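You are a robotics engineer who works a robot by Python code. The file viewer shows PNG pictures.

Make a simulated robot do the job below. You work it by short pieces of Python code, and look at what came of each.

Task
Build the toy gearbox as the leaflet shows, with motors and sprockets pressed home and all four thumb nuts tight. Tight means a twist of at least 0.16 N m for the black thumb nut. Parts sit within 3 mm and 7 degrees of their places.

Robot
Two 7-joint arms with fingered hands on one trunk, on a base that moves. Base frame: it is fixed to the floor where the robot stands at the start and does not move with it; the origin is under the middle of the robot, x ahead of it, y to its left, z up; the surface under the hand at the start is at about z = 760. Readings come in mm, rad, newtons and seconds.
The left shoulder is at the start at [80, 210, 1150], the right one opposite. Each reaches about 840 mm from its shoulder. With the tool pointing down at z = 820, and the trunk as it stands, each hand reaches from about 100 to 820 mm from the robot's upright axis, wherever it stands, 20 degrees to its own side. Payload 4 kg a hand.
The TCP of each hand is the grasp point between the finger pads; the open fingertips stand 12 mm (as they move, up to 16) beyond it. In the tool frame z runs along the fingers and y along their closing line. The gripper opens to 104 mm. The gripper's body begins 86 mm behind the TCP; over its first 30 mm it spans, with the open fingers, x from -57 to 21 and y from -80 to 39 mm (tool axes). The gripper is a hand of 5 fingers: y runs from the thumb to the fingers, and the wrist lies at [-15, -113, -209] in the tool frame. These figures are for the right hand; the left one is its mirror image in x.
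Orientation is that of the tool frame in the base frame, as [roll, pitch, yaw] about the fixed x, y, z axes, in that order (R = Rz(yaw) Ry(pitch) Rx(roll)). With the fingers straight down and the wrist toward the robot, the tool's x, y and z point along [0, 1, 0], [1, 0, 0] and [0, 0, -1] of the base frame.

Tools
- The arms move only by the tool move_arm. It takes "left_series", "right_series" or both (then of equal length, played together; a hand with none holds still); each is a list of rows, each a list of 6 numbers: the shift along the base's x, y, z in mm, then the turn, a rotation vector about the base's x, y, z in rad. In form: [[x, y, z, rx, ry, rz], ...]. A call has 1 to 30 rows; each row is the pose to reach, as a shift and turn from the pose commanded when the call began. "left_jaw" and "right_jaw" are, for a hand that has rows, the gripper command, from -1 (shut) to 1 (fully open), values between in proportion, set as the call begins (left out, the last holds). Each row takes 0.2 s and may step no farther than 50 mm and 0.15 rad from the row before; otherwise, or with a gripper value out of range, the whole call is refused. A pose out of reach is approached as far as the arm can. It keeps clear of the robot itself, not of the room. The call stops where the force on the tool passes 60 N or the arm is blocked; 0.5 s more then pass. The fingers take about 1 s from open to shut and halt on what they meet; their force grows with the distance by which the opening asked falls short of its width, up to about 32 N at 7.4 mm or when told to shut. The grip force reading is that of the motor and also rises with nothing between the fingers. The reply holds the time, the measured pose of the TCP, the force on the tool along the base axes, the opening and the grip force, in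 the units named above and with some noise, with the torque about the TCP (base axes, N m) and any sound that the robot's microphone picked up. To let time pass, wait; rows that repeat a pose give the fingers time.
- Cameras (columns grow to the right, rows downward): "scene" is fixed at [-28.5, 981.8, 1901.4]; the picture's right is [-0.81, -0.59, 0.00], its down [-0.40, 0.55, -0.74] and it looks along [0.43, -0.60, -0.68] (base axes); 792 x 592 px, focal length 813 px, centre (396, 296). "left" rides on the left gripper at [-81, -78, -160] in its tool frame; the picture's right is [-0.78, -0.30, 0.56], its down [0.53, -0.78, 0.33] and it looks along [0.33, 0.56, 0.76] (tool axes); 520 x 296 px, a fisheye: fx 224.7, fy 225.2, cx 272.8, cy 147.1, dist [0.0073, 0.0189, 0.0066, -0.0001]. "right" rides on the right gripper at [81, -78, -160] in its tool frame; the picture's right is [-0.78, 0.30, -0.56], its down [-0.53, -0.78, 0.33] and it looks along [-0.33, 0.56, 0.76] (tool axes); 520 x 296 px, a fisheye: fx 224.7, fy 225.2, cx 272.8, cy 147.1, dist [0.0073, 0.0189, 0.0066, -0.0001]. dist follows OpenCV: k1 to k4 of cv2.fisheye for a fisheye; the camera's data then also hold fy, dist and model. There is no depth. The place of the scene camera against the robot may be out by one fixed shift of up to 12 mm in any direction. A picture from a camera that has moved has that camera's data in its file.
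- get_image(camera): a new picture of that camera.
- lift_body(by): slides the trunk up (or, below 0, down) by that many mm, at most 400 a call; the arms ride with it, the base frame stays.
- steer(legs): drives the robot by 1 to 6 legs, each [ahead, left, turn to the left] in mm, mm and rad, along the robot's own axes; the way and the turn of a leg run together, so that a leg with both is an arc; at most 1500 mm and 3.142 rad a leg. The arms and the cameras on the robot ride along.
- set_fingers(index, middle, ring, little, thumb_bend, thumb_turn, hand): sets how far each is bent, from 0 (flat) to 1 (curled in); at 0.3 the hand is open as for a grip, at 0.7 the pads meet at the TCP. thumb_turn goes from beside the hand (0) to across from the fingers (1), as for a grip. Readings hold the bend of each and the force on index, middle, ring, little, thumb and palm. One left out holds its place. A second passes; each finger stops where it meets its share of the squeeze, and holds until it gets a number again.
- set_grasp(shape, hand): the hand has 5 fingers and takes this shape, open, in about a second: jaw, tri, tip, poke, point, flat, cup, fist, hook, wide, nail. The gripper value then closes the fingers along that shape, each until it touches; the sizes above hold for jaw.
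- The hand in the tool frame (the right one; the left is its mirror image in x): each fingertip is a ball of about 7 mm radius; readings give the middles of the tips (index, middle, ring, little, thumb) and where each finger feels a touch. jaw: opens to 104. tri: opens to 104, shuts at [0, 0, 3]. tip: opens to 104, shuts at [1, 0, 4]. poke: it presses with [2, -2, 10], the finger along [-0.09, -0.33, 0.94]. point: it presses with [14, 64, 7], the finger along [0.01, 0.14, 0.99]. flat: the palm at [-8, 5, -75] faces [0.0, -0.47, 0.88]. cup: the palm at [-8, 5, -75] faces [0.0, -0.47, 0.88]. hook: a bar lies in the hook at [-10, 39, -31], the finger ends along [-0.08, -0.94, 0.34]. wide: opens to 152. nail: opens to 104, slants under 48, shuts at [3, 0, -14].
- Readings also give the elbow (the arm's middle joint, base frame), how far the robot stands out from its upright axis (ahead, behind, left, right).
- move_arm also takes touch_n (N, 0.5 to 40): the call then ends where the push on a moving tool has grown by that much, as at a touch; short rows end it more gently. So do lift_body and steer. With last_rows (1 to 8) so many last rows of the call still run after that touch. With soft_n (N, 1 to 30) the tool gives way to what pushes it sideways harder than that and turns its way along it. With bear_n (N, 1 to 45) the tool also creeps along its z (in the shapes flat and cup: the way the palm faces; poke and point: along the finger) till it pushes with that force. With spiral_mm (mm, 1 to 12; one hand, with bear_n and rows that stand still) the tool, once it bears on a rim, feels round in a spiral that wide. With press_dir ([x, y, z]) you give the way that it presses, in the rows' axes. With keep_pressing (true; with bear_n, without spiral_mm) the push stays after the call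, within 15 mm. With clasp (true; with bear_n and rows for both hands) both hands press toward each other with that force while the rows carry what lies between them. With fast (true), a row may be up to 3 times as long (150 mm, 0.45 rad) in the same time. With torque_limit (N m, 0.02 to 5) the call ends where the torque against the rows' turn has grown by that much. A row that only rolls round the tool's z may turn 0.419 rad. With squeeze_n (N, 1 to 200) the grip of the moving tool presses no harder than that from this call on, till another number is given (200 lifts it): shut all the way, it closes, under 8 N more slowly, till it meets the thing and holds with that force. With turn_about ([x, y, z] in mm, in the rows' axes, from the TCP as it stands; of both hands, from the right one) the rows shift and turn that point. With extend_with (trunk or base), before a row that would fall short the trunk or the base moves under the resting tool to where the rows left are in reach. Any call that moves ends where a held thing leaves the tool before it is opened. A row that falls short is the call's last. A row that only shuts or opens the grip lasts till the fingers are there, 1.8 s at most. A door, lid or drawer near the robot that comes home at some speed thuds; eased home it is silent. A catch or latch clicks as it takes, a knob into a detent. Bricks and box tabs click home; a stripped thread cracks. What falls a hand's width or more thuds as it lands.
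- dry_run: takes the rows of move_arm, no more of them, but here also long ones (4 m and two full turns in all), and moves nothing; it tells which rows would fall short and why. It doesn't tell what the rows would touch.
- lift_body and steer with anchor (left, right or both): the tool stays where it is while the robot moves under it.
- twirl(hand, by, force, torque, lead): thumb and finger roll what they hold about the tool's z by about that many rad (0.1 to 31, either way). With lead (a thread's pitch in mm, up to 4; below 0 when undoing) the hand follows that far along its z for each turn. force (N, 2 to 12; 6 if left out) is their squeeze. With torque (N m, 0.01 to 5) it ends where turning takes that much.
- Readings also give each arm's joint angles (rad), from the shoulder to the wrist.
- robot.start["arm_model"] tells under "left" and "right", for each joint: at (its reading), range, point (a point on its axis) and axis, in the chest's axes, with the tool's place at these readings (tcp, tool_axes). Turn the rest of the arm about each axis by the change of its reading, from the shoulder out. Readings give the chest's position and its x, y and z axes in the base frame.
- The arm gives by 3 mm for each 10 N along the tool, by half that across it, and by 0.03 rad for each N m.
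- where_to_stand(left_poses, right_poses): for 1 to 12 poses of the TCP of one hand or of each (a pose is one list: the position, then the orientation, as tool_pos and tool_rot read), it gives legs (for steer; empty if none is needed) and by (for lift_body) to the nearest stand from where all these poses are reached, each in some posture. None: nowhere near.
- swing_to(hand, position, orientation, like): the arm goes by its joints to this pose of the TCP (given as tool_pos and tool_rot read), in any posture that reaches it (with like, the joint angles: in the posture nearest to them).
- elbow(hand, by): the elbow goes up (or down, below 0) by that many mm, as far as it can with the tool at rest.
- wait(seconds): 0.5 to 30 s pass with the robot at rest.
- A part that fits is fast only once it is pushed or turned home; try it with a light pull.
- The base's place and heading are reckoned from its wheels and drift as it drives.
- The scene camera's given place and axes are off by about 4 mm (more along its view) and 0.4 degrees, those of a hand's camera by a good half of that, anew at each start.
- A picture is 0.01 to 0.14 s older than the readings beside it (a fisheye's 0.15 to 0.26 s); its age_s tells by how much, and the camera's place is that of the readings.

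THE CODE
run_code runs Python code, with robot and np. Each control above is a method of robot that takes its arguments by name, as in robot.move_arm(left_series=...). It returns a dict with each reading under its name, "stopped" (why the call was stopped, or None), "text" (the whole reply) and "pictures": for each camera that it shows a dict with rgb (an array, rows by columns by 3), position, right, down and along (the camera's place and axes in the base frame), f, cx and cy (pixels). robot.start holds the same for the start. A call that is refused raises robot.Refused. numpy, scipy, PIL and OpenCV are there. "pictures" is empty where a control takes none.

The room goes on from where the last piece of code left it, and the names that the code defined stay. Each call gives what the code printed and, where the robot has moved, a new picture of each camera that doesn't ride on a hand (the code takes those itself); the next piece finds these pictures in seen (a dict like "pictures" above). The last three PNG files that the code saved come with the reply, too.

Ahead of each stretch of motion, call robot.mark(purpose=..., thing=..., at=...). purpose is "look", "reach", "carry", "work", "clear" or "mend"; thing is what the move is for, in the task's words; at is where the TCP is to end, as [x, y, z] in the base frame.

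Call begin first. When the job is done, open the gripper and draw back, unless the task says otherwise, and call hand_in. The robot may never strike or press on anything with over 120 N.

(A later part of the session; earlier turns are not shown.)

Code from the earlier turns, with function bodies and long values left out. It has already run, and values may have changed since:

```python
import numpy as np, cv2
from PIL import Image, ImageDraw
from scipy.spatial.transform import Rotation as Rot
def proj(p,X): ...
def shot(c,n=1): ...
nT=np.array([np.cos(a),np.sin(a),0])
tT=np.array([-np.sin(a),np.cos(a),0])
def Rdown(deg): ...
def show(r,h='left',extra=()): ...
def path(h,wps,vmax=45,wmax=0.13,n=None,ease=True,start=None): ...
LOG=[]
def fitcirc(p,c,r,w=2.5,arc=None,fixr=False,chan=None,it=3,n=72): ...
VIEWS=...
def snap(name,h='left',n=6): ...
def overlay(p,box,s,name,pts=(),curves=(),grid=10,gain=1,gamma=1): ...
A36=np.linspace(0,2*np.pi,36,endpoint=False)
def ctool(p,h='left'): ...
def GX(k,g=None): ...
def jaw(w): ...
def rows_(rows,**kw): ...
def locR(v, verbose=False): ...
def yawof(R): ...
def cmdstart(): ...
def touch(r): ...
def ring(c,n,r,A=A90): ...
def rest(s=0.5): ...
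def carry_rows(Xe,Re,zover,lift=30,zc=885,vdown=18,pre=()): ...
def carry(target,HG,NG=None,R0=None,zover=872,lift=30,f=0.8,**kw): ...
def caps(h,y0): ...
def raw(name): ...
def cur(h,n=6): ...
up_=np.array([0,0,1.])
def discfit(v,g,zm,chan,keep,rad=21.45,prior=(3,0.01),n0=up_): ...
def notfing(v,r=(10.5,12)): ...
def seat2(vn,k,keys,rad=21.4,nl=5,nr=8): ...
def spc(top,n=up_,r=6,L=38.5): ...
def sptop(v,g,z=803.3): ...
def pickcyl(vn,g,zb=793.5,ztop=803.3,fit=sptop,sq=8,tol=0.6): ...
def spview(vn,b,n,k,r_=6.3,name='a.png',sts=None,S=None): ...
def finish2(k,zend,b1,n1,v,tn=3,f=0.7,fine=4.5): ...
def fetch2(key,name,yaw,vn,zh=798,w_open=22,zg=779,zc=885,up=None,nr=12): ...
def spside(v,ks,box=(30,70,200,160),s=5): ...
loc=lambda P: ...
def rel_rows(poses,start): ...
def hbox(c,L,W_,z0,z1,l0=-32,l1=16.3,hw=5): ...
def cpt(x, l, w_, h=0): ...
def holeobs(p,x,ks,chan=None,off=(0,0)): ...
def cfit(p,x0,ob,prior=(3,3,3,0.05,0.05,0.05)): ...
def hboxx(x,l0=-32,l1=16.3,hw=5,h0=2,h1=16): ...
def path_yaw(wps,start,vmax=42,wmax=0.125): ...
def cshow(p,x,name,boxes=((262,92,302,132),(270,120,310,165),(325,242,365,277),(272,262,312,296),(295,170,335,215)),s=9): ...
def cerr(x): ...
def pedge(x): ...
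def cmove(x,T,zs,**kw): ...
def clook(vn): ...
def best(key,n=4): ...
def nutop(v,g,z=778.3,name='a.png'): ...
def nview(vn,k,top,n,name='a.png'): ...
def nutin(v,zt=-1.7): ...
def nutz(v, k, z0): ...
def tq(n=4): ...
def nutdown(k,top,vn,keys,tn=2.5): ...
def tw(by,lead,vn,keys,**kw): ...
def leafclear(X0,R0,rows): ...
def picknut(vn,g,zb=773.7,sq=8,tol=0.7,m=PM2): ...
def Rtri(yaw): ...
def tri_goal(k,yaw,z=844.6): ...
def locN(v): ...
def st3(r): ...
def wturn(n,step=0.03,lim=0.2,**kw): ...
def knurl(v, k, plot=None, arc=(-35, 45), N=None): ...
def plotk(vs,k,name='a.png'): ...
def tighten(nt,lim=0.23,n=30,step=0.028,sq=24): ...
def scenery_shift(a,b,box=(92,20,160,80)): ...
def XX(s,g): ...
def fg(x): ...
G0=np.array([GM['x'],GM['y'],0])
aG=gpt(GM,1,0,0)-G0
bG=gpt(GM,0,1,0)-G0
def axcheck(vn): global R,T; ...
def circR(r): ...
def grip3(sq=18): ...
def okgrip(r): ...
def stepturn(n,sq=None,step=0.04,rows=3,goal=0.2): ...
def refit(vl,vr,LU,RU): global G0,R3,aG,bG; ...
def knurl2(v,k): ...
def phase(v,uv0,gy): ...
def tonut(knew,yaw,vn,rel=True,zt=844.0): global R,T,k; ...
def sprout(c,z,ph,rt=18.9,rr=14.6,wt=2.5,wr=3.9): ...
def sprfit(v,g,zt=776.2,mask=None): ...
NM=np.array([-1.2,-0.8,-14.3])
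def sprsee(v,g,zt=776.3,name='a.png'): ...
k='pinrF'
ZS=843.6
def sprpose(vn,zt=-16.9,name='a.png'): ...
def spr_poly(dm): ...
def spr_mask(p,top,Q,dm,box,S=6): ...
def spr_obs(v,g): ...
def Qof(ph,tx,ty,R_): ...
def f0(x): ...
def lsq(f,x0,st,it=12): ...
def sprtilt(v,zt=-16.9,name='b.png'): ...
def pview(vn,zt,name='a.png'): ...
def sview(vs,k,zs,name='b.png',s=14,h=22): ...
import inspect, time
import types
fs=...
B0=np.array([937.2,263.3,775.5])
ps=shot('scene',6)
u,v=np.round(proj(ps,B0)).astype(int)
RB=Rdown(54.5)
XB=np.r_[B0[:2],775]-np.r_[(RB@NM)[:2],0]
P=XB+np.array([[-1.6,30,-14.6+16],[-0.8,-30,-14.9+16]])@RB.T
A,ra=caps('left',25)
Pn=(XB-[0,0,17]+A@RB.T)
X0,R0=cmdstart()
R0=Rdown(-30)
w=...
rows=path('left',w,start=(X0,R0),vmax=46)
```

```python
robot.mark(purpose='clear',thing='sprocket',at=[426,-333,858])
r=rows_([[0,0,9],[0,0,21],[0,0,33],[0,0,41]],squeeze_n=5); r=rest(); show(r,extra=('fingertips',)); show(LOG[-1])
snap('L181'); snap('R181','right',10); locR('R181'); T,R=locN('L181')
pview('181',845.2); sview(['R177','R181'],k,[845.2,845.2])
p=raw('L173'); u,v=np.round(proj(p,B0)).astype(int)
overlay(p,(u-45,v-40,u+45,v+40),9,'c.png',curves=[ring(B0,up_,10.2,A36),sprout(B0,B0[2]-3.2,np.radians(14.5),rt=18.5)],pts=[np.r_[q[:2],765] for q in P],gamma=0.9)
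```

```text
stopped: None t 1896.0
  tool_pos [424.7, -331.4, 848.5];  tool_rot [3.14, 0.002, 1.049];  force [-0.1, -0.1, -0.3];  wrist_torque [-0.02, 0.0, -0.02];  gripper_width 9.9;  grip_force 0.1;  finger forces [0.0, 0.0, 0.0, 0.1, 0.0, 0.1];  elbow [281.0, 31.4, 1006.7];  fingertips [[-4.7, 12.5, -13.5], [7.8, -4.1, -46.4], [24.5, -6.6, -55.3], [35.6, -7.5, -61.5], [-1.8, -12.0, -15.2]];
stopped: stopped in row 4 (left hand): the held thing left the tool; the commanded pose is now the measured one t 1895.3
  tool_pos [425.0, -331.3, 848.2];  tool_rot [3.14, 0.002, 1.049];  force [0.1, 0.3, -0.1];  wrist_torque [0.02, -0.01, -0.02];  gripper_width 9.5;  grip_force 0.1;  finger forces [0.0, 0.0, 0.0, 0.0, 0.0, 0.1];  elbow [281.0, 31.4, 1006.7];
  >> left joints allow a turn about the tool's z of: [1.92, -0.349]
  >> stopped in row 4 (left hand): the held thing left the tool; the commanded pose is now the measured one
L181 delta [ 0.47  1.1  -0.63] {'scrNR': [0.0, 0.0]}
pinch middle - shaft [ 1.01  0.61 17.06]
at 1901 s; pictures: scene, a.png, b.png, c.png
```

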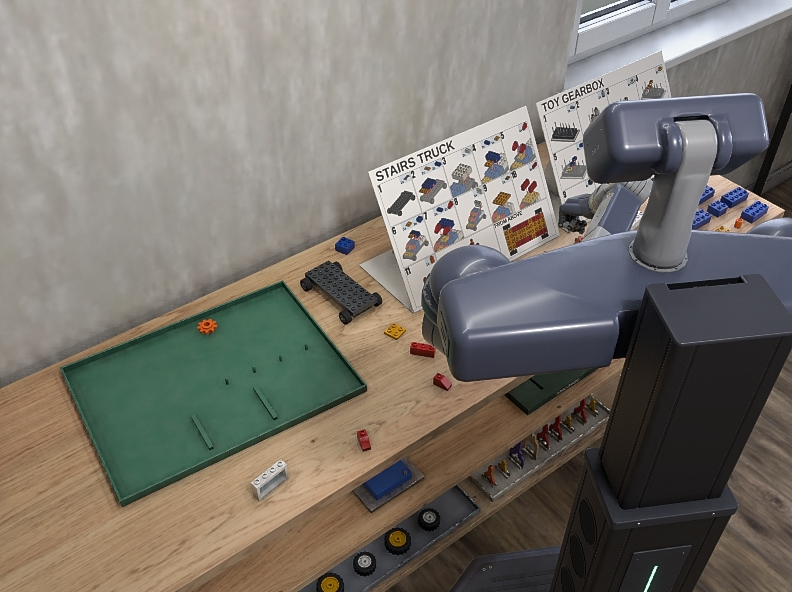

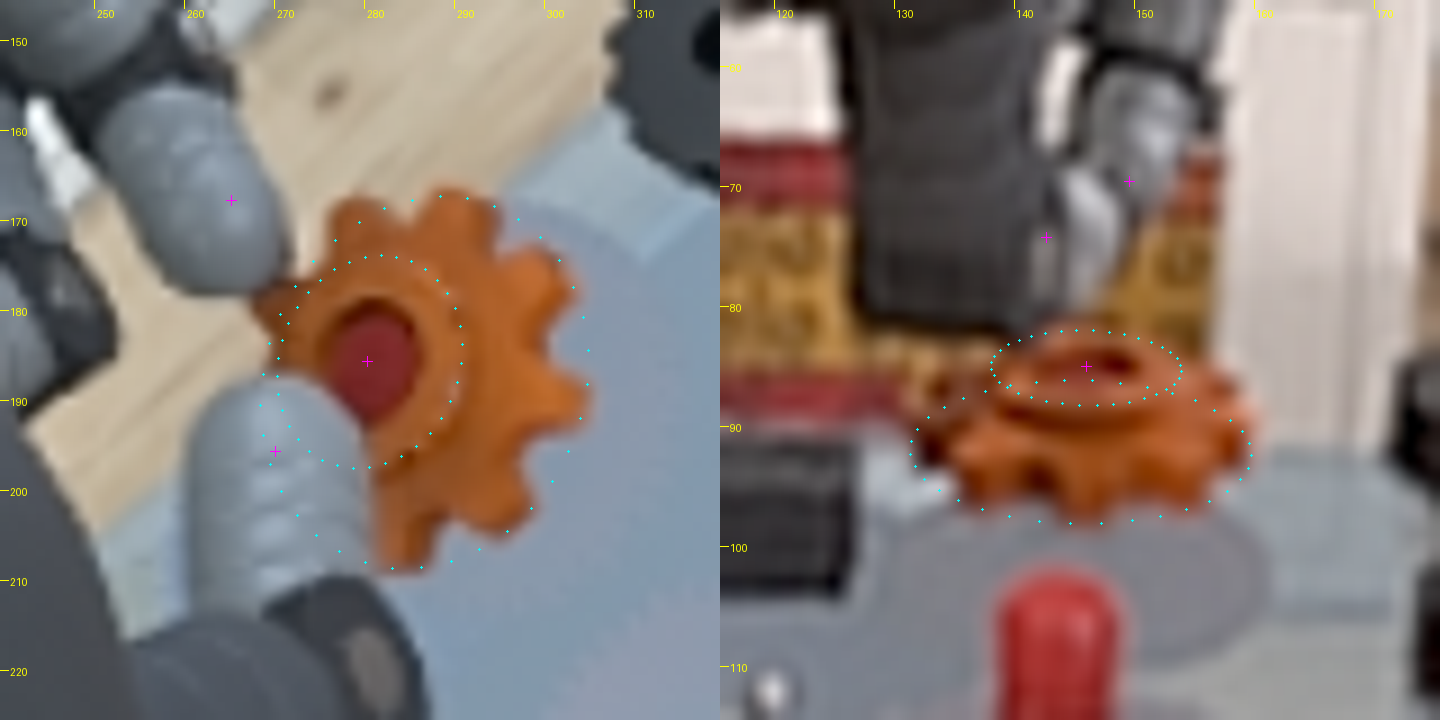

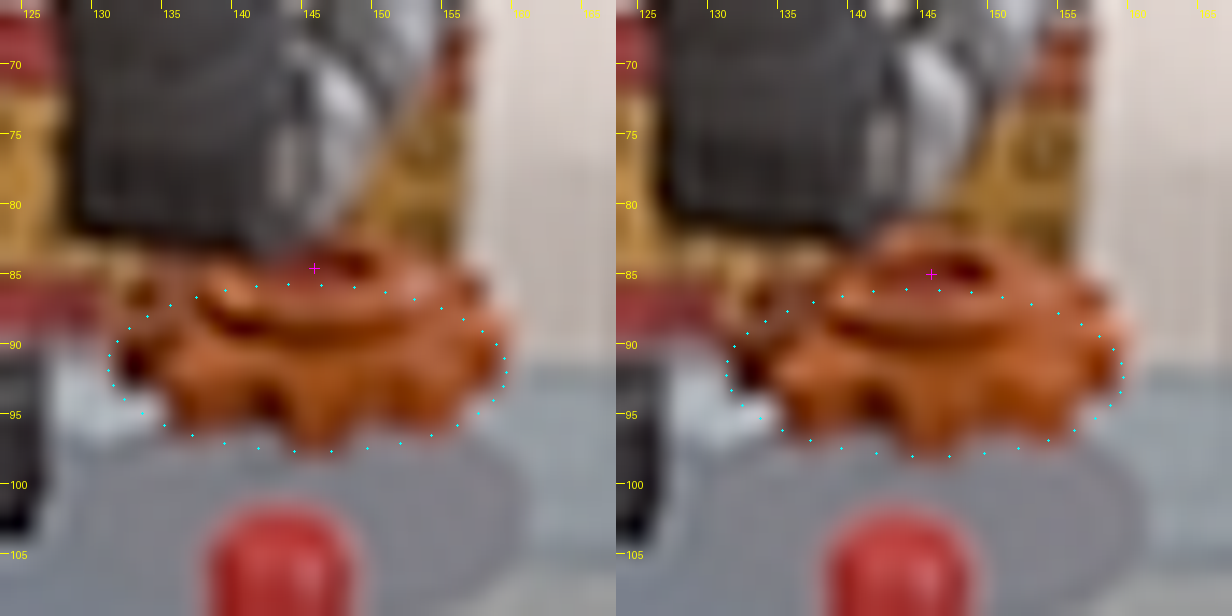

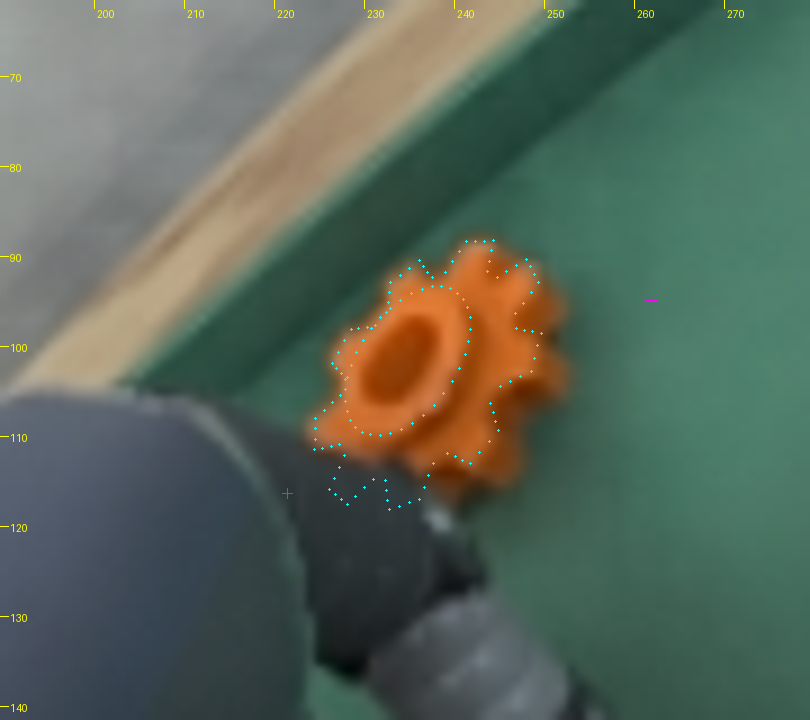

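```python
X0,R0=cmdstart(); R0=Rdown(-30); print(X0)
w=[(np.r_[(X0+8*bG)[:2],866],R0),(np.r_[(X0+80*bG+15*aG)[:2],884],Rdown(-28)),(np.array([606,35,886.]),Rdown(-15)),(np.array([820,195,850.]),Rdown(32)),(np.r_[XB[:2]-[9,6],803],RB),(XB,RB)]
rows=path('left',w,start=(X0,R0),vmax=46); print(len(rows),(X0+rows[:3,:3]).round(),leafclear(X0,R0,rows).min())
t=robot.dry_run(left_series=rows.tolist())['text']; assert t.startswith('every row'),t
robot.mark(purpose='reach',thing='sprocket',at=[937,265,758])
rows_(rows,left_jaw=jaw(46)); r=rest(); show(LOG[-1]); show(r,extra=('fingertips','joint angles'))
snap('L182'); c,ph=sprsee('L182',B0,776.0)
```

```text
[ 426.828 -332.295  848.003]
22 [[ 431. -321.  869.]
 [ 453. -285.  882.]
 [ 475. -247.  884.]] 76.0
stopped: None t 1912.3
  tool_pos [934.0, 265.7, 775.1];  tool_rot [-3.14, 0.001, 2.522];  force [-0.5, 0.0, 0.6];  wrist_torque [-0.01, 0.0, 0.01];  gripper_width 44.3;  grip_force 0.0;  finger forces [0.0, 0.0, 0.0, 0.1, 0.0, 0.1];  elbow [555.6, 160.2, 981.3];
  >> left joints allow a turn about the tool's z of: [2.094, -0.349]
stopped: None t 1913.0
  tool_pos [933.8, 265.5, 774.9];  tool_rot [-3.141, 0.0, 2.52];  force [0.5, -0.2, -0.5];  wrist_torque [-0.02, -0.03, 0.02];  gripper_width 44.3;  grip_force 0.1;  finger forces [0.1, 0.0, 0.0, 0.1, 0.1, 0.0];  elbow [555.6, 160.2, 981.3];  fingertips [[-0.8, 29.9, -14.5], [8.3, -2.9, -46.2], [24.5, -6.6, -55.3], [35.6, -7.5, -61.5], [-0.6, -31.1, -14.4]];  joint angles [0.321, 1.049, 0.881, 0.679, -1.283, -1.162, 1.052];
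bore [936.98 262.93 776.  ] 6.02 0.11 teeth 14.0 yaw 54.4 in tool [-3.09 -1.94 -1.18]
at 1915 s; pictures: scene, a.png
```

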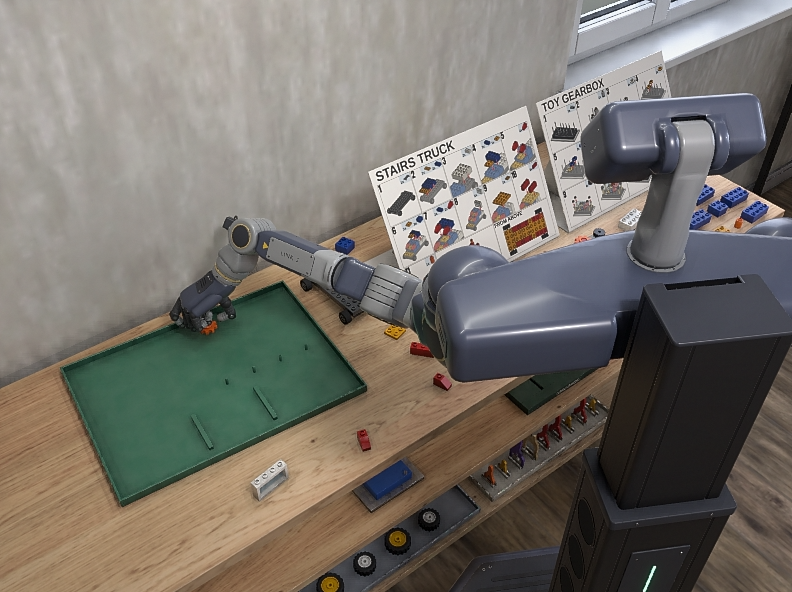

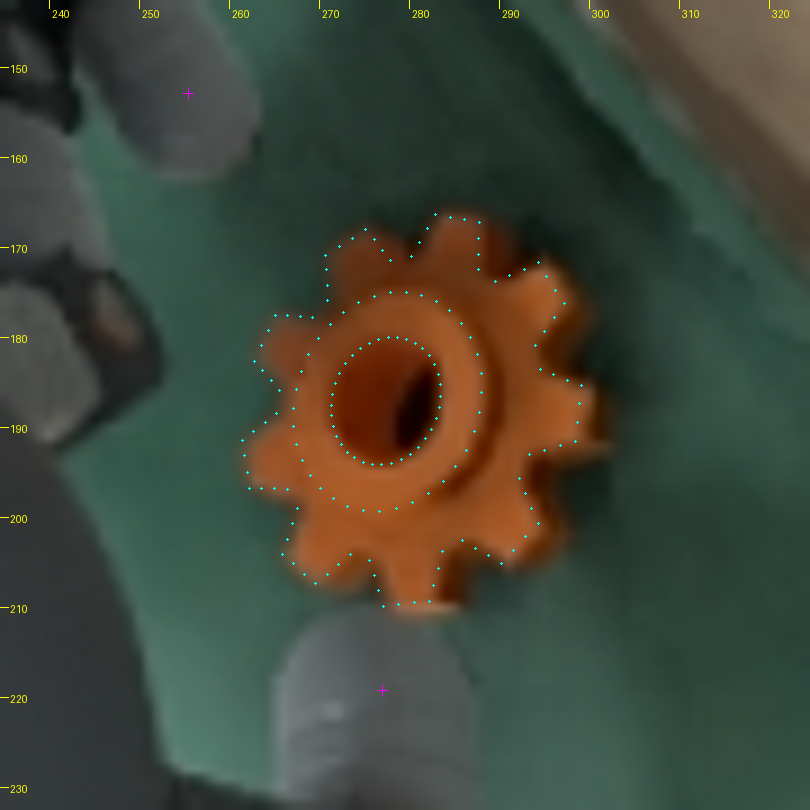

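```python
X,R_=ctool(VIEWS['L182'][0]); gt=R_.T@(c-X); d=R_@np.r_[gt[:2]-NM[:2],0]; print(d)
zs=[-3,-7,-10.5,-13,-14.5,-15.5,-16.5,-17.5,-18.5]
r=rows_([[d[0]*min(1,(i+1)/2),d[1]*min(1,(i+1)/2),z] for i,z in enumerate(zs)],touch_n=2.5); r=rest(); show(LOG[-1]); show(r,extra=('fingertips',)); print(touch(r))
snap('L183'); c,ph=sprsee('L183',c,776.0)
```

```text
[ 0.873 -2.028 -0.002]
stopped: None t 1919.2
  tool_pos [936.9, 261.8, 757.9];  tool_rot [3.14, 0.002, 2.52];  force [0.0, 0.0, 1.1];  wrist_torque [0.02, -0.03, -0.02];  gripper_width 44.4;  grip_force 0.0;  finger forces [0.9, 0.0, 0.0, 0.0, 0.7, 0.1];  elbow [557.4, 167.7, 982.4];
  >> left joints allow a turn about the tool's z of: [2.094, -0.349]
stopped: None t 1919.9
  tool_pos [936.7, 261.9, 757.8];  tool_rot [-3.141, 0.0, 2.52];  force [0.8, -0.1, 1.1];  wrist_torque [0.05, -0.02, -0.01];  gripper_width 44.5;  grip_force 0.0;  finger forces [1.2, 0.0, 0.0, 0.1, 0.3, 0.1];  elbow [557.4, 167.7, 982.4];  fingertips [[-0.8, 29.9, -14.5], [8.3, -2.9, -46.2], [24.5, -6.6, -55.3], [35.6, -7.5, -61.5], [-0.6, -31.1, -14.4]];
['left_touch: [[-4.8, 27.1, -6.3], -, -, -, [3.0, -25.7, -5.1]]']
bore [936.27 263.08 776.  ] 5.5 0.32 teeth 13.8 yaw 54.5 in tool [  0.6   -1.16 -17.26]
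at 1922 s; pictures: scene, a.png
```

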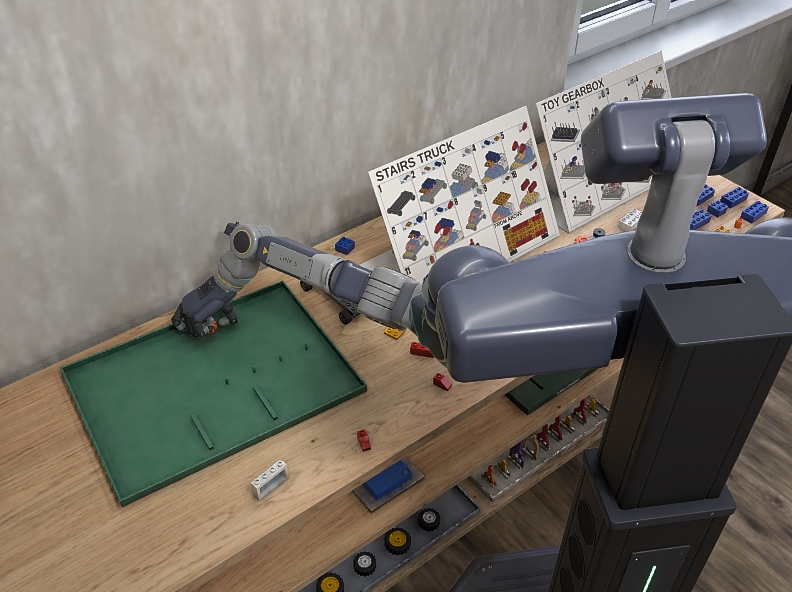

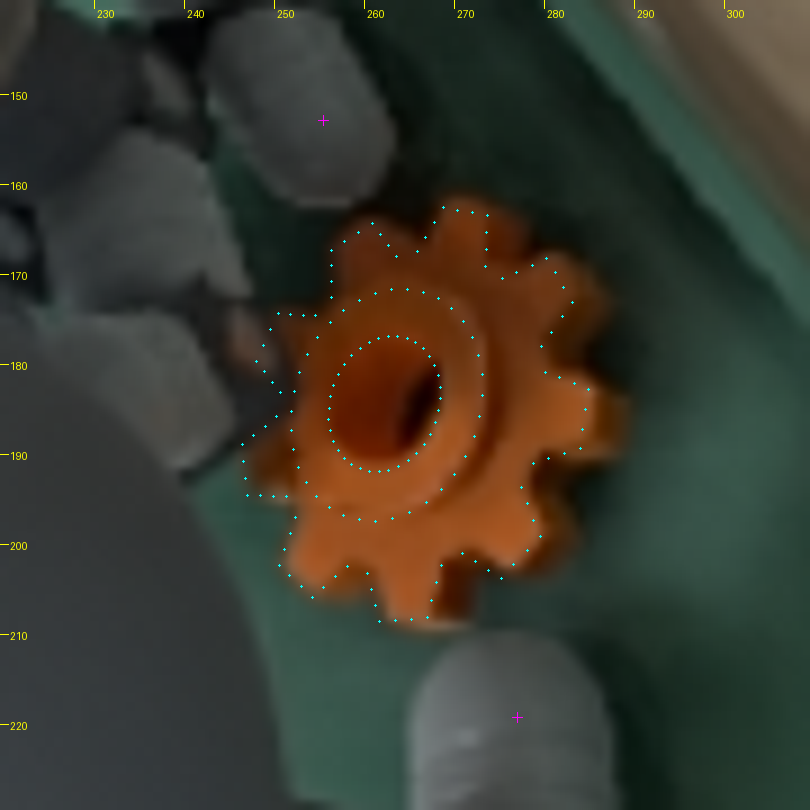

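```python
c2,rr,e=fitcirc(raw('L183'),c,10.2,w=1.5,chan=(1,1,0)); X,R_=ctool(VIEWS['L183'][0]); print(c2,rr,e,R_.T@(c2-X))
d=R_@np.array([1.2,0,0]); d[2]=0
r=rows_([d,d,d],left_jaw=-1,squeeze_n=5,bear_n=3); show(r,extra=('fingertips',)); print(touch(r))
robot.mark(purpose='carry',thing='sprocket',at=[round(float(GX('pinrN')[0])),round(float(GX('pinrN')[1])),830])
r=rows_([[0,0,3],[0,0,9]]); r=rest(); show(r,extra=('fingertips',)); print(touch(r))
snap('L184'); X,R_=ctool(VIEWS['L184'][0]); g=X+R_@np.array([-1.5,-0.4,-16.9]); c,ph=sprsee('L184',g,g[2]); sprtilt('L184'); sprtilt('L174',name=None)
```

```text
[937.042 263.303 776.   ] 10.645421109176182 0.20032911000270737 [  0.098  -0.529 -17.262]
stopped: None t 1925.1
  tool_pos [935.4, 262.6, 755.7];  tool_rot [-3.141, 0.0, 2.52];  force [-0.2, 0.1, 1.5];  wrist_torque [0.01, -0.01, 0.0];  gripper_width 32.6;  grip_force 4.6;  finger forces [3.0, 0.0, 0.1, 0.0, 2.3, 0.0];  elbow [557.3, 166.4, 981.8];  fingertips [[-2.3, 22.5, -15.2], [8.1, -3.0, -49.1], [25.1, -7.0, -58.5], [36.3, -8.0, -63.3], [-2.1, -24.8, -15.1]];
  >> left joints allow a turn about the tool's z of: [2.094, -0.349]
['left_touch: [[-3.8, 16.9, -12.1], -, -, -, [-2.6, -18.8, -13.9]]']
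stopped: None t 1926.8
  tool_pos [934.6, 263.0, 764.7];  tool_rot [-3.141, 0.0, 2.52];  force [-0.2, 0.1, 0.1];  wrist_torque [0.01, 0.03, 0.0];  gripper_width 30.7;  grip_force 3.1;  finger forces [3.0, 0.1, 0.0, 0.0, 3.0, 0.0];  elbow [555.7, 166.1, 979.8];  fingertips [[-1.5, 21.4, -14.5], [7.8, -3.0, -53.8], [23.2, -6.2, -61.7], [35.9, -7.2, -66.8], [-2.5, -24.9, -14.5]];
['left_touch: [[-2.9, 17.2, -14.7], -, -, -, [-2.5, -18.4, -15.3]]']
bore [934.98 261.79 781.34] 5.36 0.15 teeth 12.8 yaw 54.4 in tool [ -1.18  -1.59 -16.9 ]
L184 top in tool [ -1.87  -1.96 -17.55] tilt about tool x,y deg [-0.5 -4.2] e 6.01
L174 top in tool [ -1.55  -0.18 -16.93] tilt about tool x,y deg [ 4.1 -0.8] e 3.6
at 1929 s; pictures: scene, a.png, b.png
```

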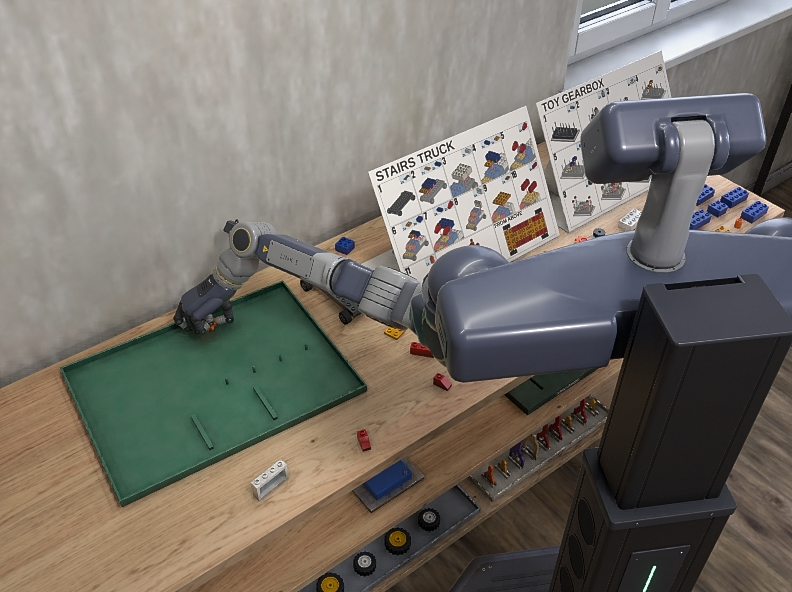

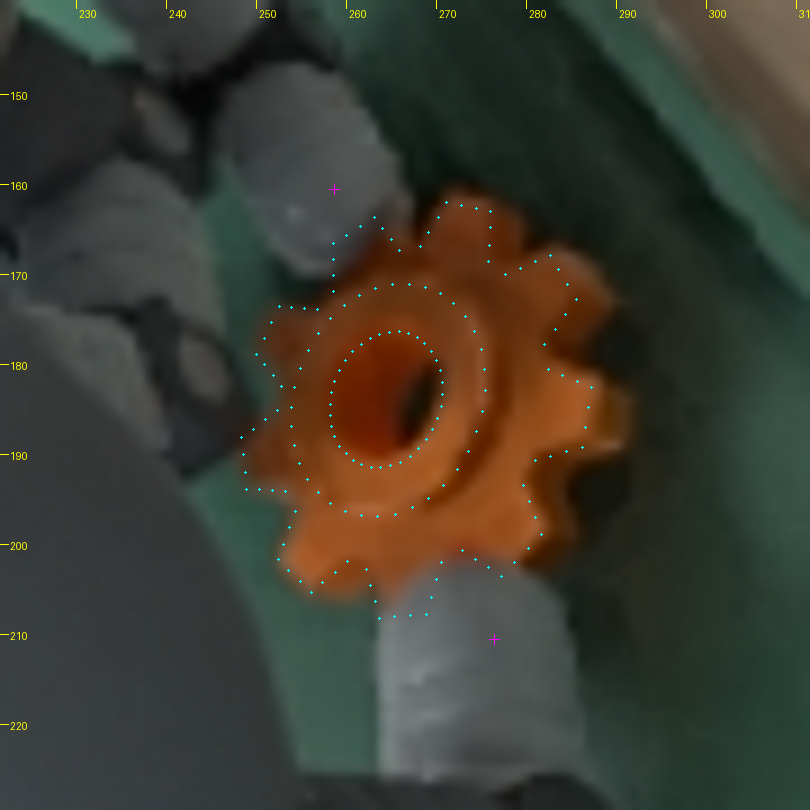

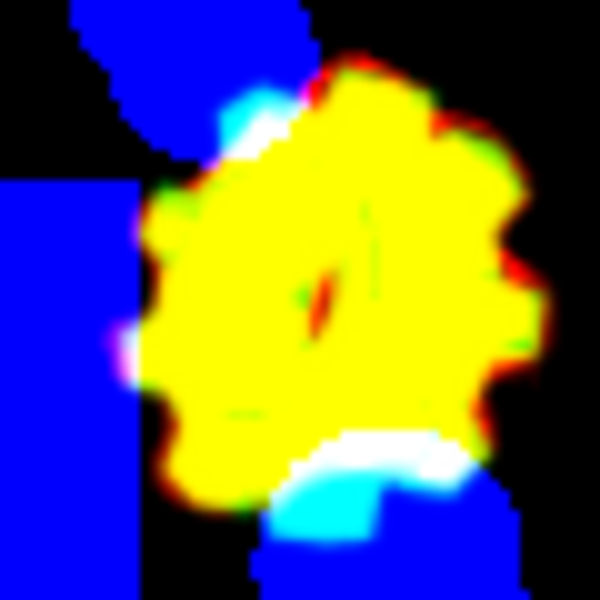

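```python
r=rest(1.0); st3(r); print(r['left_gripper_width'],r['left_grip_force'])
snap('L185'); X,R_=ctool(VIEWS['L185'][0]); g=X+R_@np.array([-1.5,-1.5,-16.9]); c,ph=sprsee('L185',g,g[2]); sprtilt('L185',name=None)
a=VIEWS['L184'][0]['rgb']; b=VIEWS['L185'][0]['rgb']
Image.fromarray(np.clip(128+4*(b-a)[140:230,225:315],0,255).astype(np.uint8)).resize((720,720),Image.BICUBIC).save('b.png')
k='pinrN'; print(GX('pinrN'),GX('pinrF'),aG,bG,[ (s,GX(s).round()) for s in ('postNL','postNR','postFL','postFR')])
for yw in (-64,-50,-40):
    Re=Rdown(yw); Xe=np.r_[GX(k)[:2],830]-np.r_[(Re@np.array([-1.5,-1.5,0]))[:2],0]
    for sg,nm in ((1,'index'),(-1,'thumb')):
        Pq=Xe+Re@np.array([-1,sg*28,-14]); print(yw,nm,Pq.round(),'to A',np.linalg.norm((Pq-GX('pinrF'))[:2]).round(),'to nuts',[np.linalg.norm((Pq-GX(s))[:2]).round() for s in ('postNR','postNL','postFR')],'ab',((Pq-G0)@aG).round(),((Pq-G0)@bG).round())
Re=Rdown(-64); HGb=np.array([-1.6,-1.5,-6.3])
rows=carry_rows(np.r_[GX(k)[:2],ZS+5]-Re@HGb,Re,860,lift=26,zc=872,ym=-15,pre=(4,12)); X0,R0=cmdstart()
print(len(rows)); print(np.c_[(X0+rows[:,:3]).round(),[round(yawof(Rot.from_rotvec(w[3:]).as_matrix()@R0)) for w in rows]]); print(leafclear(X0,R0,rows))
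print(robot.dry_run(left_series=rows.tolist())['text'])
```

```text
None [934.6, 263.1, 764.6] F [0.2, 0.4, 0.3] Tz 0.03 ff [3.0, 0.0, 0.1, 0.0, 2.9, 0.0] tips [[-1.5, 21.4, -14.5], [7.8, -3.0, -53.8], [-2.5, -24.9, -14.5]] ['left_touch: [[-3.1, 16.8, -14.0], -, -, -, [-2.7, -18.0, -14.0]]']
30.7 3.7
bore [934.97 261.82 781.29] 5.38 0.16 teeth 12.9 yaw 54.4 in tool [ -1.17  -1.58 -16.9 ]
L185 top in tool [ -1.77  -1.93 -17.41] tilt about tool x,y deg [-1.1 -4.6] e 6.13
[ 375.997 -318.629  832.791] [ 423.114 -335.118  832.791] [ 0.944 -0.33   0.   ] [0.33  0.944 0.   ] [('postNL', array([ 416., -203.,  840.])), ('postNR', array([ 361., -361.,  840.])), ('postFL', array([ 464., -220.,  840.])), ('postFR', array([ 408., -377.,  840.]))]
-64 index [ 389. -345.  844.] to A 35.0 to nuts [np.float64(32.0), np.float64(144.0), np.float64(38.0)] ab -4.0 -59.0
-64 thumb [ 365. -295.  844.] to A 71.0 to nuts [np.float64(66.0), np.float64(105.0), np.float64(94.0)] ab -43.0 -20.0
-50 index [ 395. -341.  844.] to A 28.0 to nuts [np.float64(40.0), np.float64(139.0), np.float64(39.0)] ab 1.0 -53.0
-50 thumb [ 359. -298.  844.] to A 74.0 to nuts [np.float64(63.0), np.float64(111.0), np.float64(93.0)] ab -47.0 -25.0
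-40 index [ 399. -337.  844.] to A 24.0 to nuts [np.float64(45.0), np.float64(135.0), np.float64(41.0)] ab 3.0 -49.0
-40 thumb [ 356. -301.  844.] to A 75.0 to nuts [np.float64(60.0), np.float64(115.0), np.float64(92.0)] ab -50.0 -29.0
26
[[ 935.  264.  768.   54.]
 [ 935.  264.  776.   54.]
 [ 935.  264.  789.   54.]
 [ 918.  252.  826.   49.]
 [ 892.  234.  846.   42.]
 [ 865.  215.  859.   35.]
 [ 835.  195.  865.   28.]
 [ 800.  172.  869.   21.]
 [ 762.  149.  871.   14.]
 [ 724.  126.  874.    7.]
 [ 687.  102.  875.    1.]
 [ 651.   76.  876.   -5.]
 [ 616.   48.  877.  -12.]
 [ 585.   17.  877.  -18.]
 [ 555.  -16.  877.  -23.]
 [ 527.  -50.  876.  -28.]
 [ 501.  -86.  876.  -32.]
 [ 476. -123.  875.  -37.]
 [ 453. -160.  873.  -41.]
 [ 431. -199.  872.  -46.]
 [ 411. -238.  870.  -51.]
 [ 392. -279.  868.  -57.]
 [ 382. -307.  863.  -62.]
 [ 378. -319.  860.  -64.]
 [ 378. -319.  849.  -64.]
 [ 378. -319.  842.  -64.]]
[999. 999. 999. 999. 999. 999. 999. 999. 999. 999. 999. 172. 202.  73.  89. 104. 117. 128. 138. 146. 153. 159. 158. 158. 153. 149.]
every row is in reach
left fingertips at the last pose, as now bent (base frame): [[386.0, -339.0, 857.0], [384.0, -313.0, 897.0], [397.0, -303.0, 904.0], [408.0, -297.0, 910.0], [366.0, -298.0, 858.0]]
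at 1942 s; pictures: scene, a.png, b.png
```

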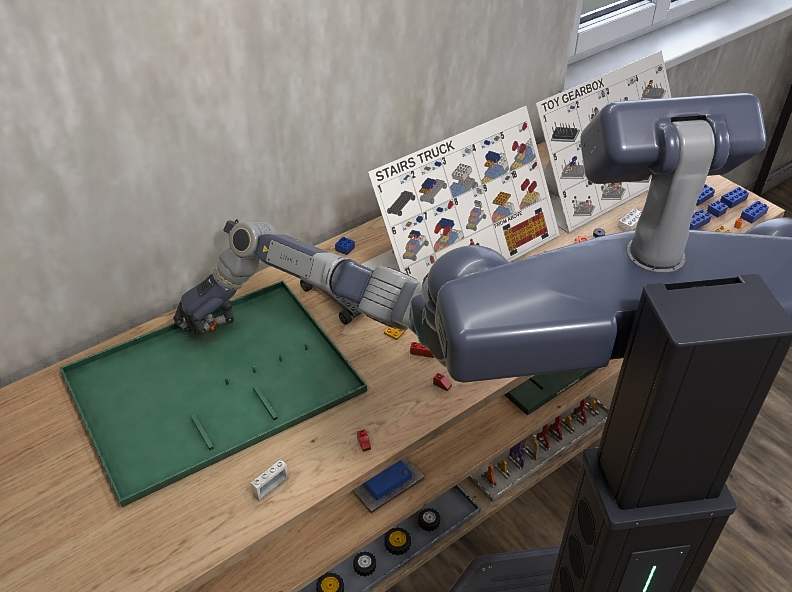

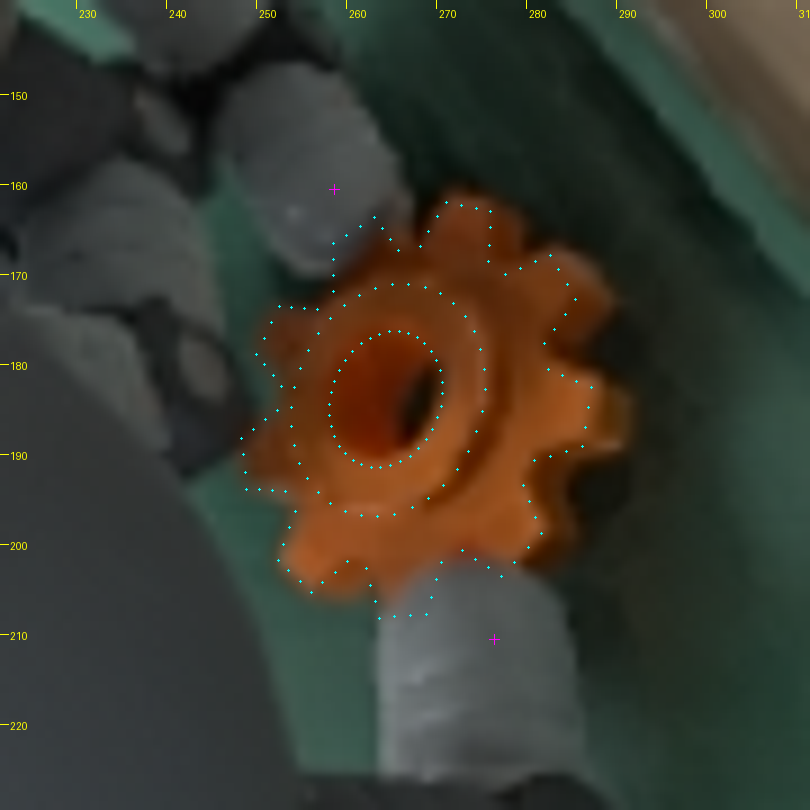

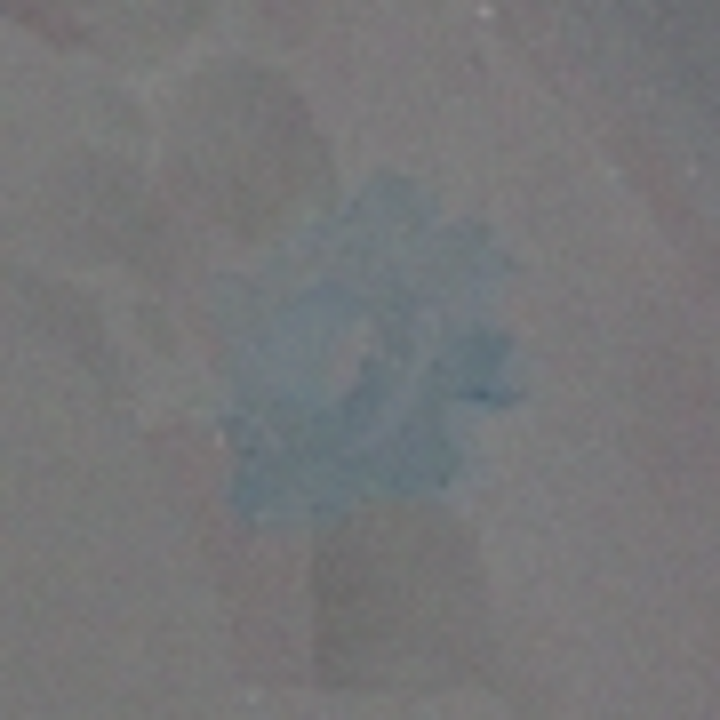

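```python
r=carry(np.r_[GX(k)[:2],ZS+5],HG=HGb,R0=Rdown(-64),zover=860,lift=26,zc=872,ym=-15,pre=(4,12)); show(LOG[-1]); print(touch(r))
snap('L186'); snap('R186','right',10); locR('R186'); T,R=locN('L186'); top,ph=sprpose('186'); sprtilt('L186')
```

```text
stopped: None t 1954.1
  tool_pos [379.1, -319.0, 842.8];  tool_rot [-3.141, -0.001, 0.46];  force [-0.4, 0.5, -0.6];  wrist_torque [0.0, 0.01, 0.03];  gripper_width 29.7;  grip_force 2.9;  finger forces [4.1, 0.0, 0.0, 0.1, 4.1, 0.0];  elbow [266.9, 68.5, 957.1];  fingertips [[-1.3, 21.2, -14.4], [8.8, -3.6, -52.5], [24.8, -4.9, -62.6], [37.4, -6.8, -66.7], [-2.5, -24.9, -14.5]];
stopped: None t 1953.4
  tool_pos [379.1, -319.1, 843.1];  tool_rot [-3.141, 0.001, 0.46];  force [0.4, -0.7, -0.1];  wrist_torque [0.0, -0.02, 0.0];  gripper_width 29.7;  grip_force 3.0;  finger forces [4.0, 0.0, 0.1, 0.1, 4.1, 0.1];  elbow [266.9, 68.5, 957.1];
  >> left joints allow a turn about the tool's z of: [1.571, -1.047]
['left_touch: [[-3.0, 17.3, -13.8], -, -, -, [-3.3, -17.8, -15.1]]']
L186 delta [ 0.67 -0.   -0.13] {'postNR': [0.0, 0.0], 'scrNR': [0.0, -0.0]}
bore [ 376.66 -319.31  859.45] 5.94 0.1 teeth 14.8 yaw -63.7 in tool [ -2.05  -0.61 -16.9 ]
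top-shaft [-0.03 -0.7  15.53]
L186 top in tool [ -1.93  -0.71 -16.34] tilt about tool x,y deg [-4.3  2.6] e 10.53
at 1959 s; pictures: scene, a.png, b.png
```

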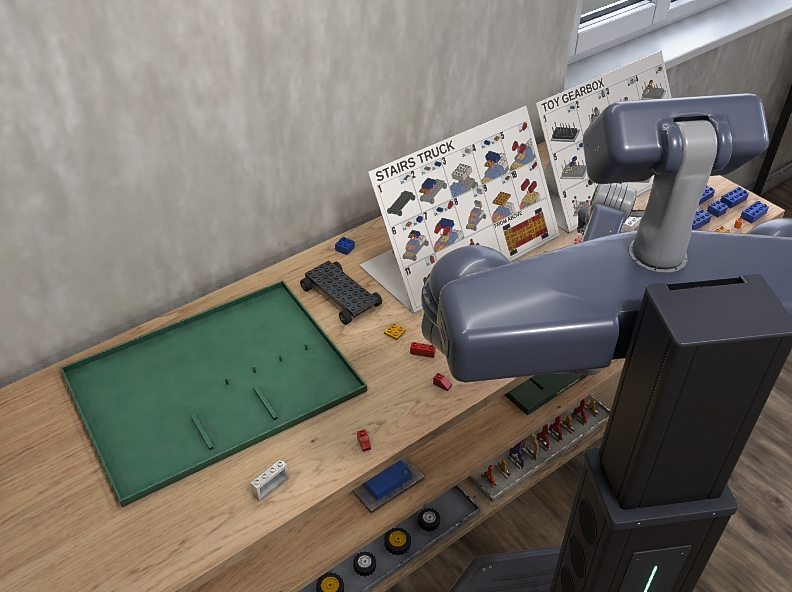

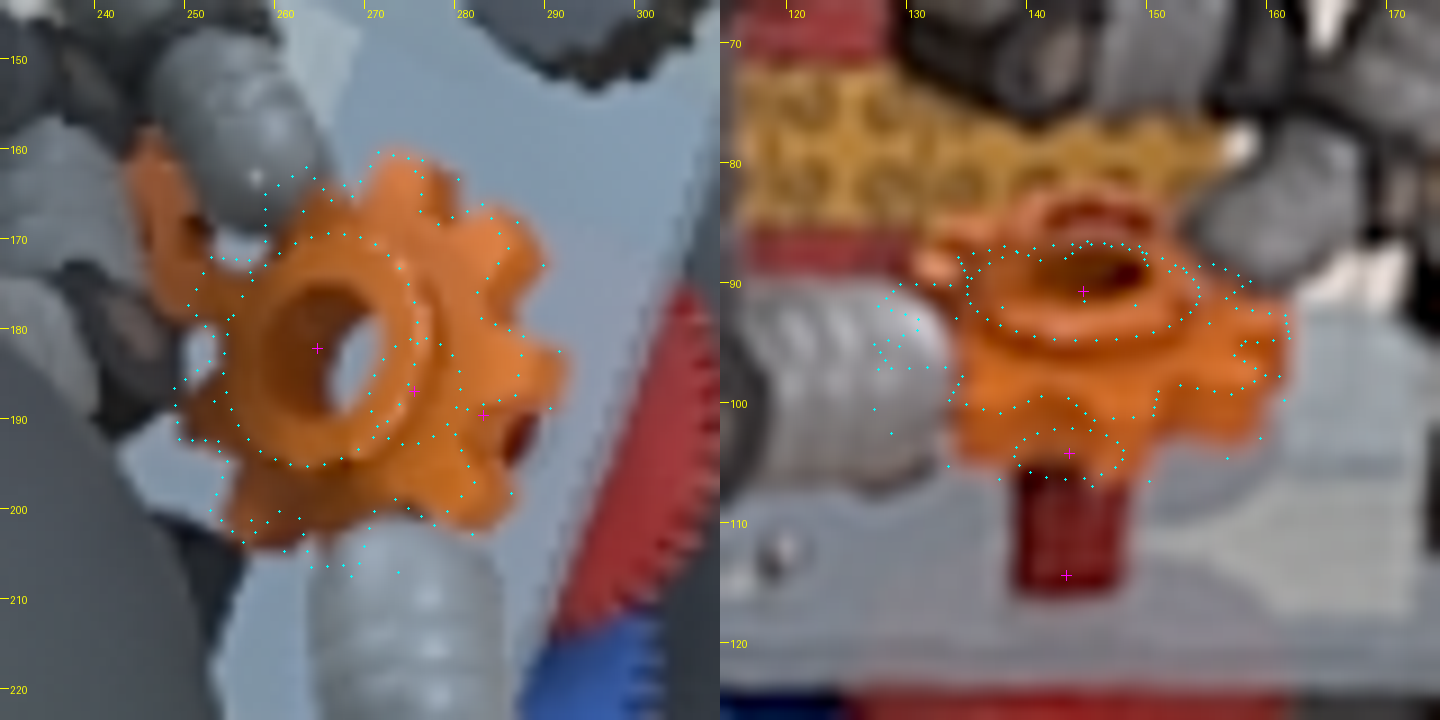

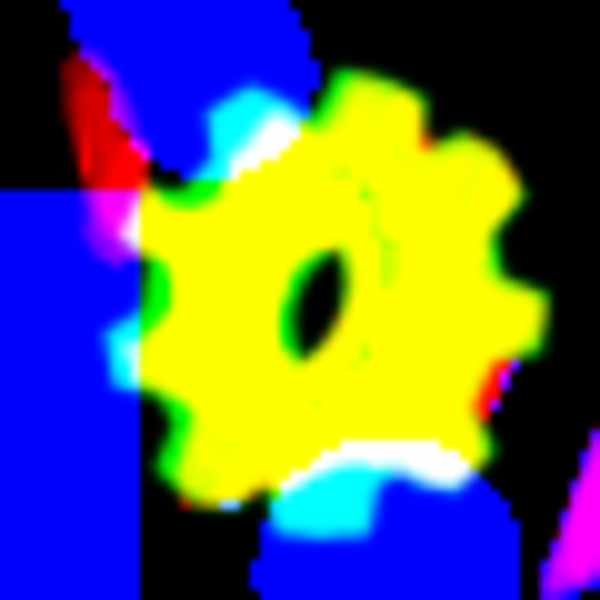

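```python
robot.mark(purpose='work',thing='sprocket',at=[379,-318,828])
d=-(top-np.r_[GX(k)[:2],ZS])[:2]
zs=[-2,-4,-6,-8,-10,-11.5,-12.7,-13.7,-14.7,-15.5,-16.2]
r=rows_([[d[0],d[1],z] for z in zs],touch_n=2.5); show(r,extra=('fingertips',)); r=rest(); show(r); print(touch(r))
snap('L187'); snap('R187','right',10); locR('R187'); T,R=locN('L187'); top,ph=sprpose('187')
```

```text
stopped: stopped in row 8 (left hand): the force on the tool changed by as much as was asked; the commanded pose now lies on the row's line, as far along as the tool got t 1961.8
  tool_pos [378.8, -319.3, 832.8];  tool_rot [-3.141, -0.001, 0.46];  force [0.4, -0.5, -0.4];  wrist_torque [-0.01, 0.01, -0.03];  gripper_width 30.1;  grip_force 2.7;  finger forces [4.1, 0.0, 0.0, 0.0, 3.7, 0.0];  elbow [270.6, 71.4, 951.7];  fingertips [[-1.3, 21.2, -14.4], [8.8, -3.6, -52.5], [24.8, -4.9, -62.6], [37.4, -6.8, -66.7], [-2.5, -24.9, -14.5]];
  >> left joints allow a turn about the tool's z of: [1.571, -1.047]
  >> stopped in row 8 (left hand): the force on the tool changed by as much as was asked; the commanded pose now lies on the row's line, as far along as the tool got
stopped: None t 1962.5
  tool_pos [378.7, -319.4, 833.0];  tool_rot [-3.141, -0.001, 0.46];  force [1.0, 0.1, -0.8];  wrist_torque [0.01, 0.01, -0.02];  gripper_width 30.1;  grip_force 3.2;  finger forces [4.1, 0.0, 0.0, 0.1, 3.9, 0.0];  elbow [270.6, 71.4, 951.7];
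['left_touch: [[-2.9, 16.6, -14.9], -, -, -, [-2.7, -17.7, -15.1]]']
L187 delta [0.24 0.87 0.13] {'postNR': [0.0, 0.1], 'scrNR': [-0.0, -0.0]}
bore [ 374.39 -319.92  850.35] 6.02 0.11 teeth 12.9 yaw -63.7 in tool [ -2.84  -0.89 -16.9 ]
top-shaft [-1.62 -0.49  6.2 ]
at 1968 s; pictures: scene, a.png
```

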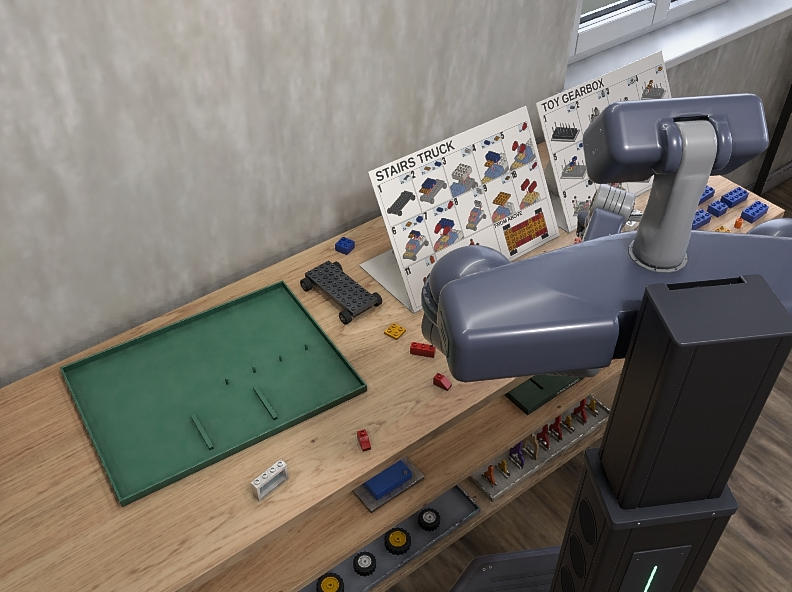

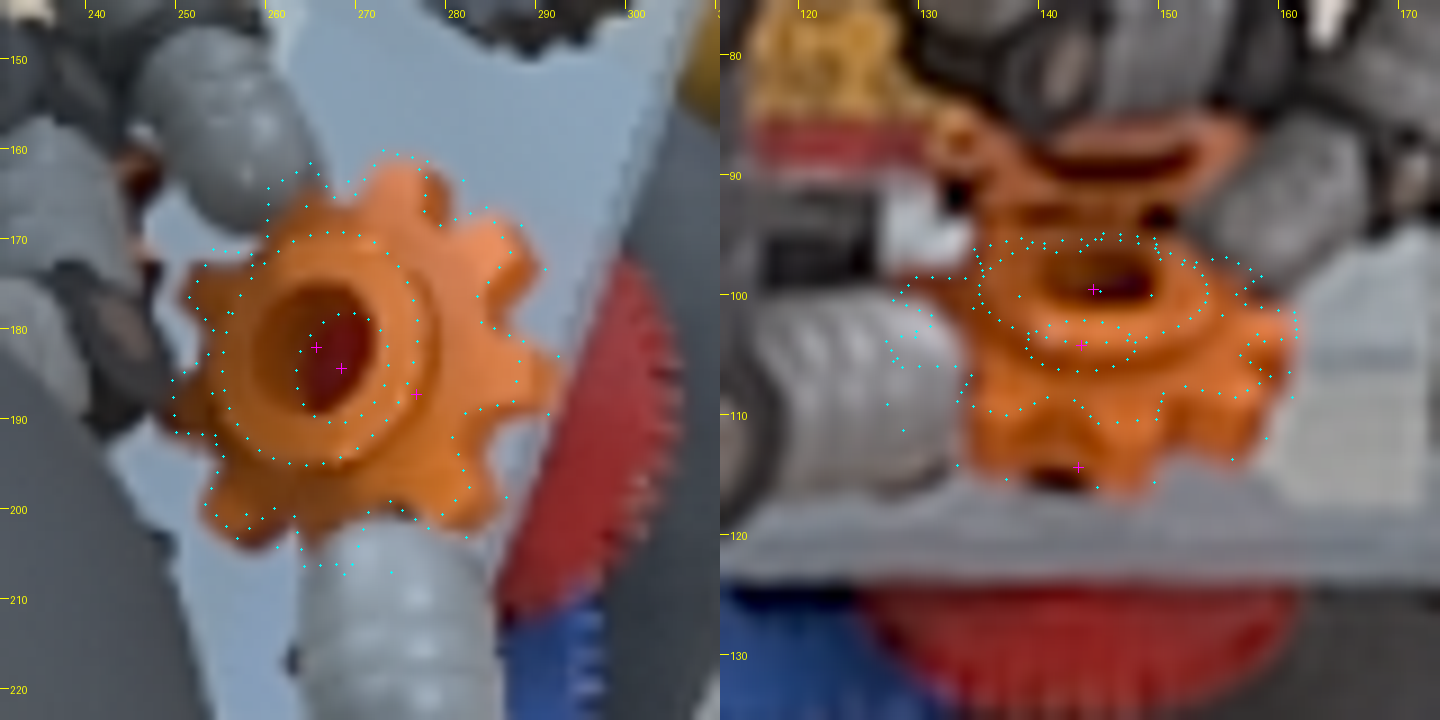

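```python
zs=[-0.3,-1.5,-2.7,-3.7,-4.6,-5.4,-6.1]
r=rows_([[1.2,0.4,z] for z in zs],touch_n=3); show(r,extra=('fingertips',)); r=rest(); show(r); print(touch(r))
snap('L188'); snap('R188','right',10); locR('R188'); T,R=locN('L188'); top,ph=sprpose('188')
```

```text
stopped: None t 1971.5
  tool_pos [380.0, -318.4, 827.4];  tool_rot [-3.141, -0.001, 0.46];  force [0.2, 0.2, 1.2];  wrist_torque [-0.02, -0.03, 0.0];  gripper_width 30.1;  grip_force 3.6;  finger forces [4.0, 0.1, 0.0, 0.1, 3.6, 0.0];  elbow [269.8, 69.6, 949.1];  fingertips [[-1.3, 21.2, -14.4], [8.8, -3.6, -52.5], [24.8, -4.9, -62.6], [37.4, -6.8, -66.7], [-2.5, -24.9, -14.5]];
  >> left joints allow a turn about the tool's z of: [1.396, -1.047]
stopped: None t 1972.1
  tool_pos [380.0, -318.4, 827.4];  tool_rot [-3.141, -0.001, 0.46];  force [0.2, -1.3, 1.2];  wrist_torque [0.0, 0.01, 0.03];  gripper_width 30.1;  grip_force 3.1;  finger forces [4.0, 0.0, 0.0, 0.0, 3.4, 0.1];  elbow [269.8, 69.6, 949.1];
['left_touch: [[-3.5, 16.2, -13.6], -, -, -, [-3.4, -18.4, -14.3]]']
L188 delta [ 0.78 -0.51 -0.4 ] {'postNR': [-0.0, -0.0], 'scrNR': [0.1, 0.0]}
bore [ 377.95 -318.05  843.72] 6.26 0.09 teeth 14.4 yaw -63.7 in tool [ -2.33  -0.59 -16.9 ]
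top-shaft [0.92 0.13 0.1 ]
at 1977 s; pictures: scene, a.png
```

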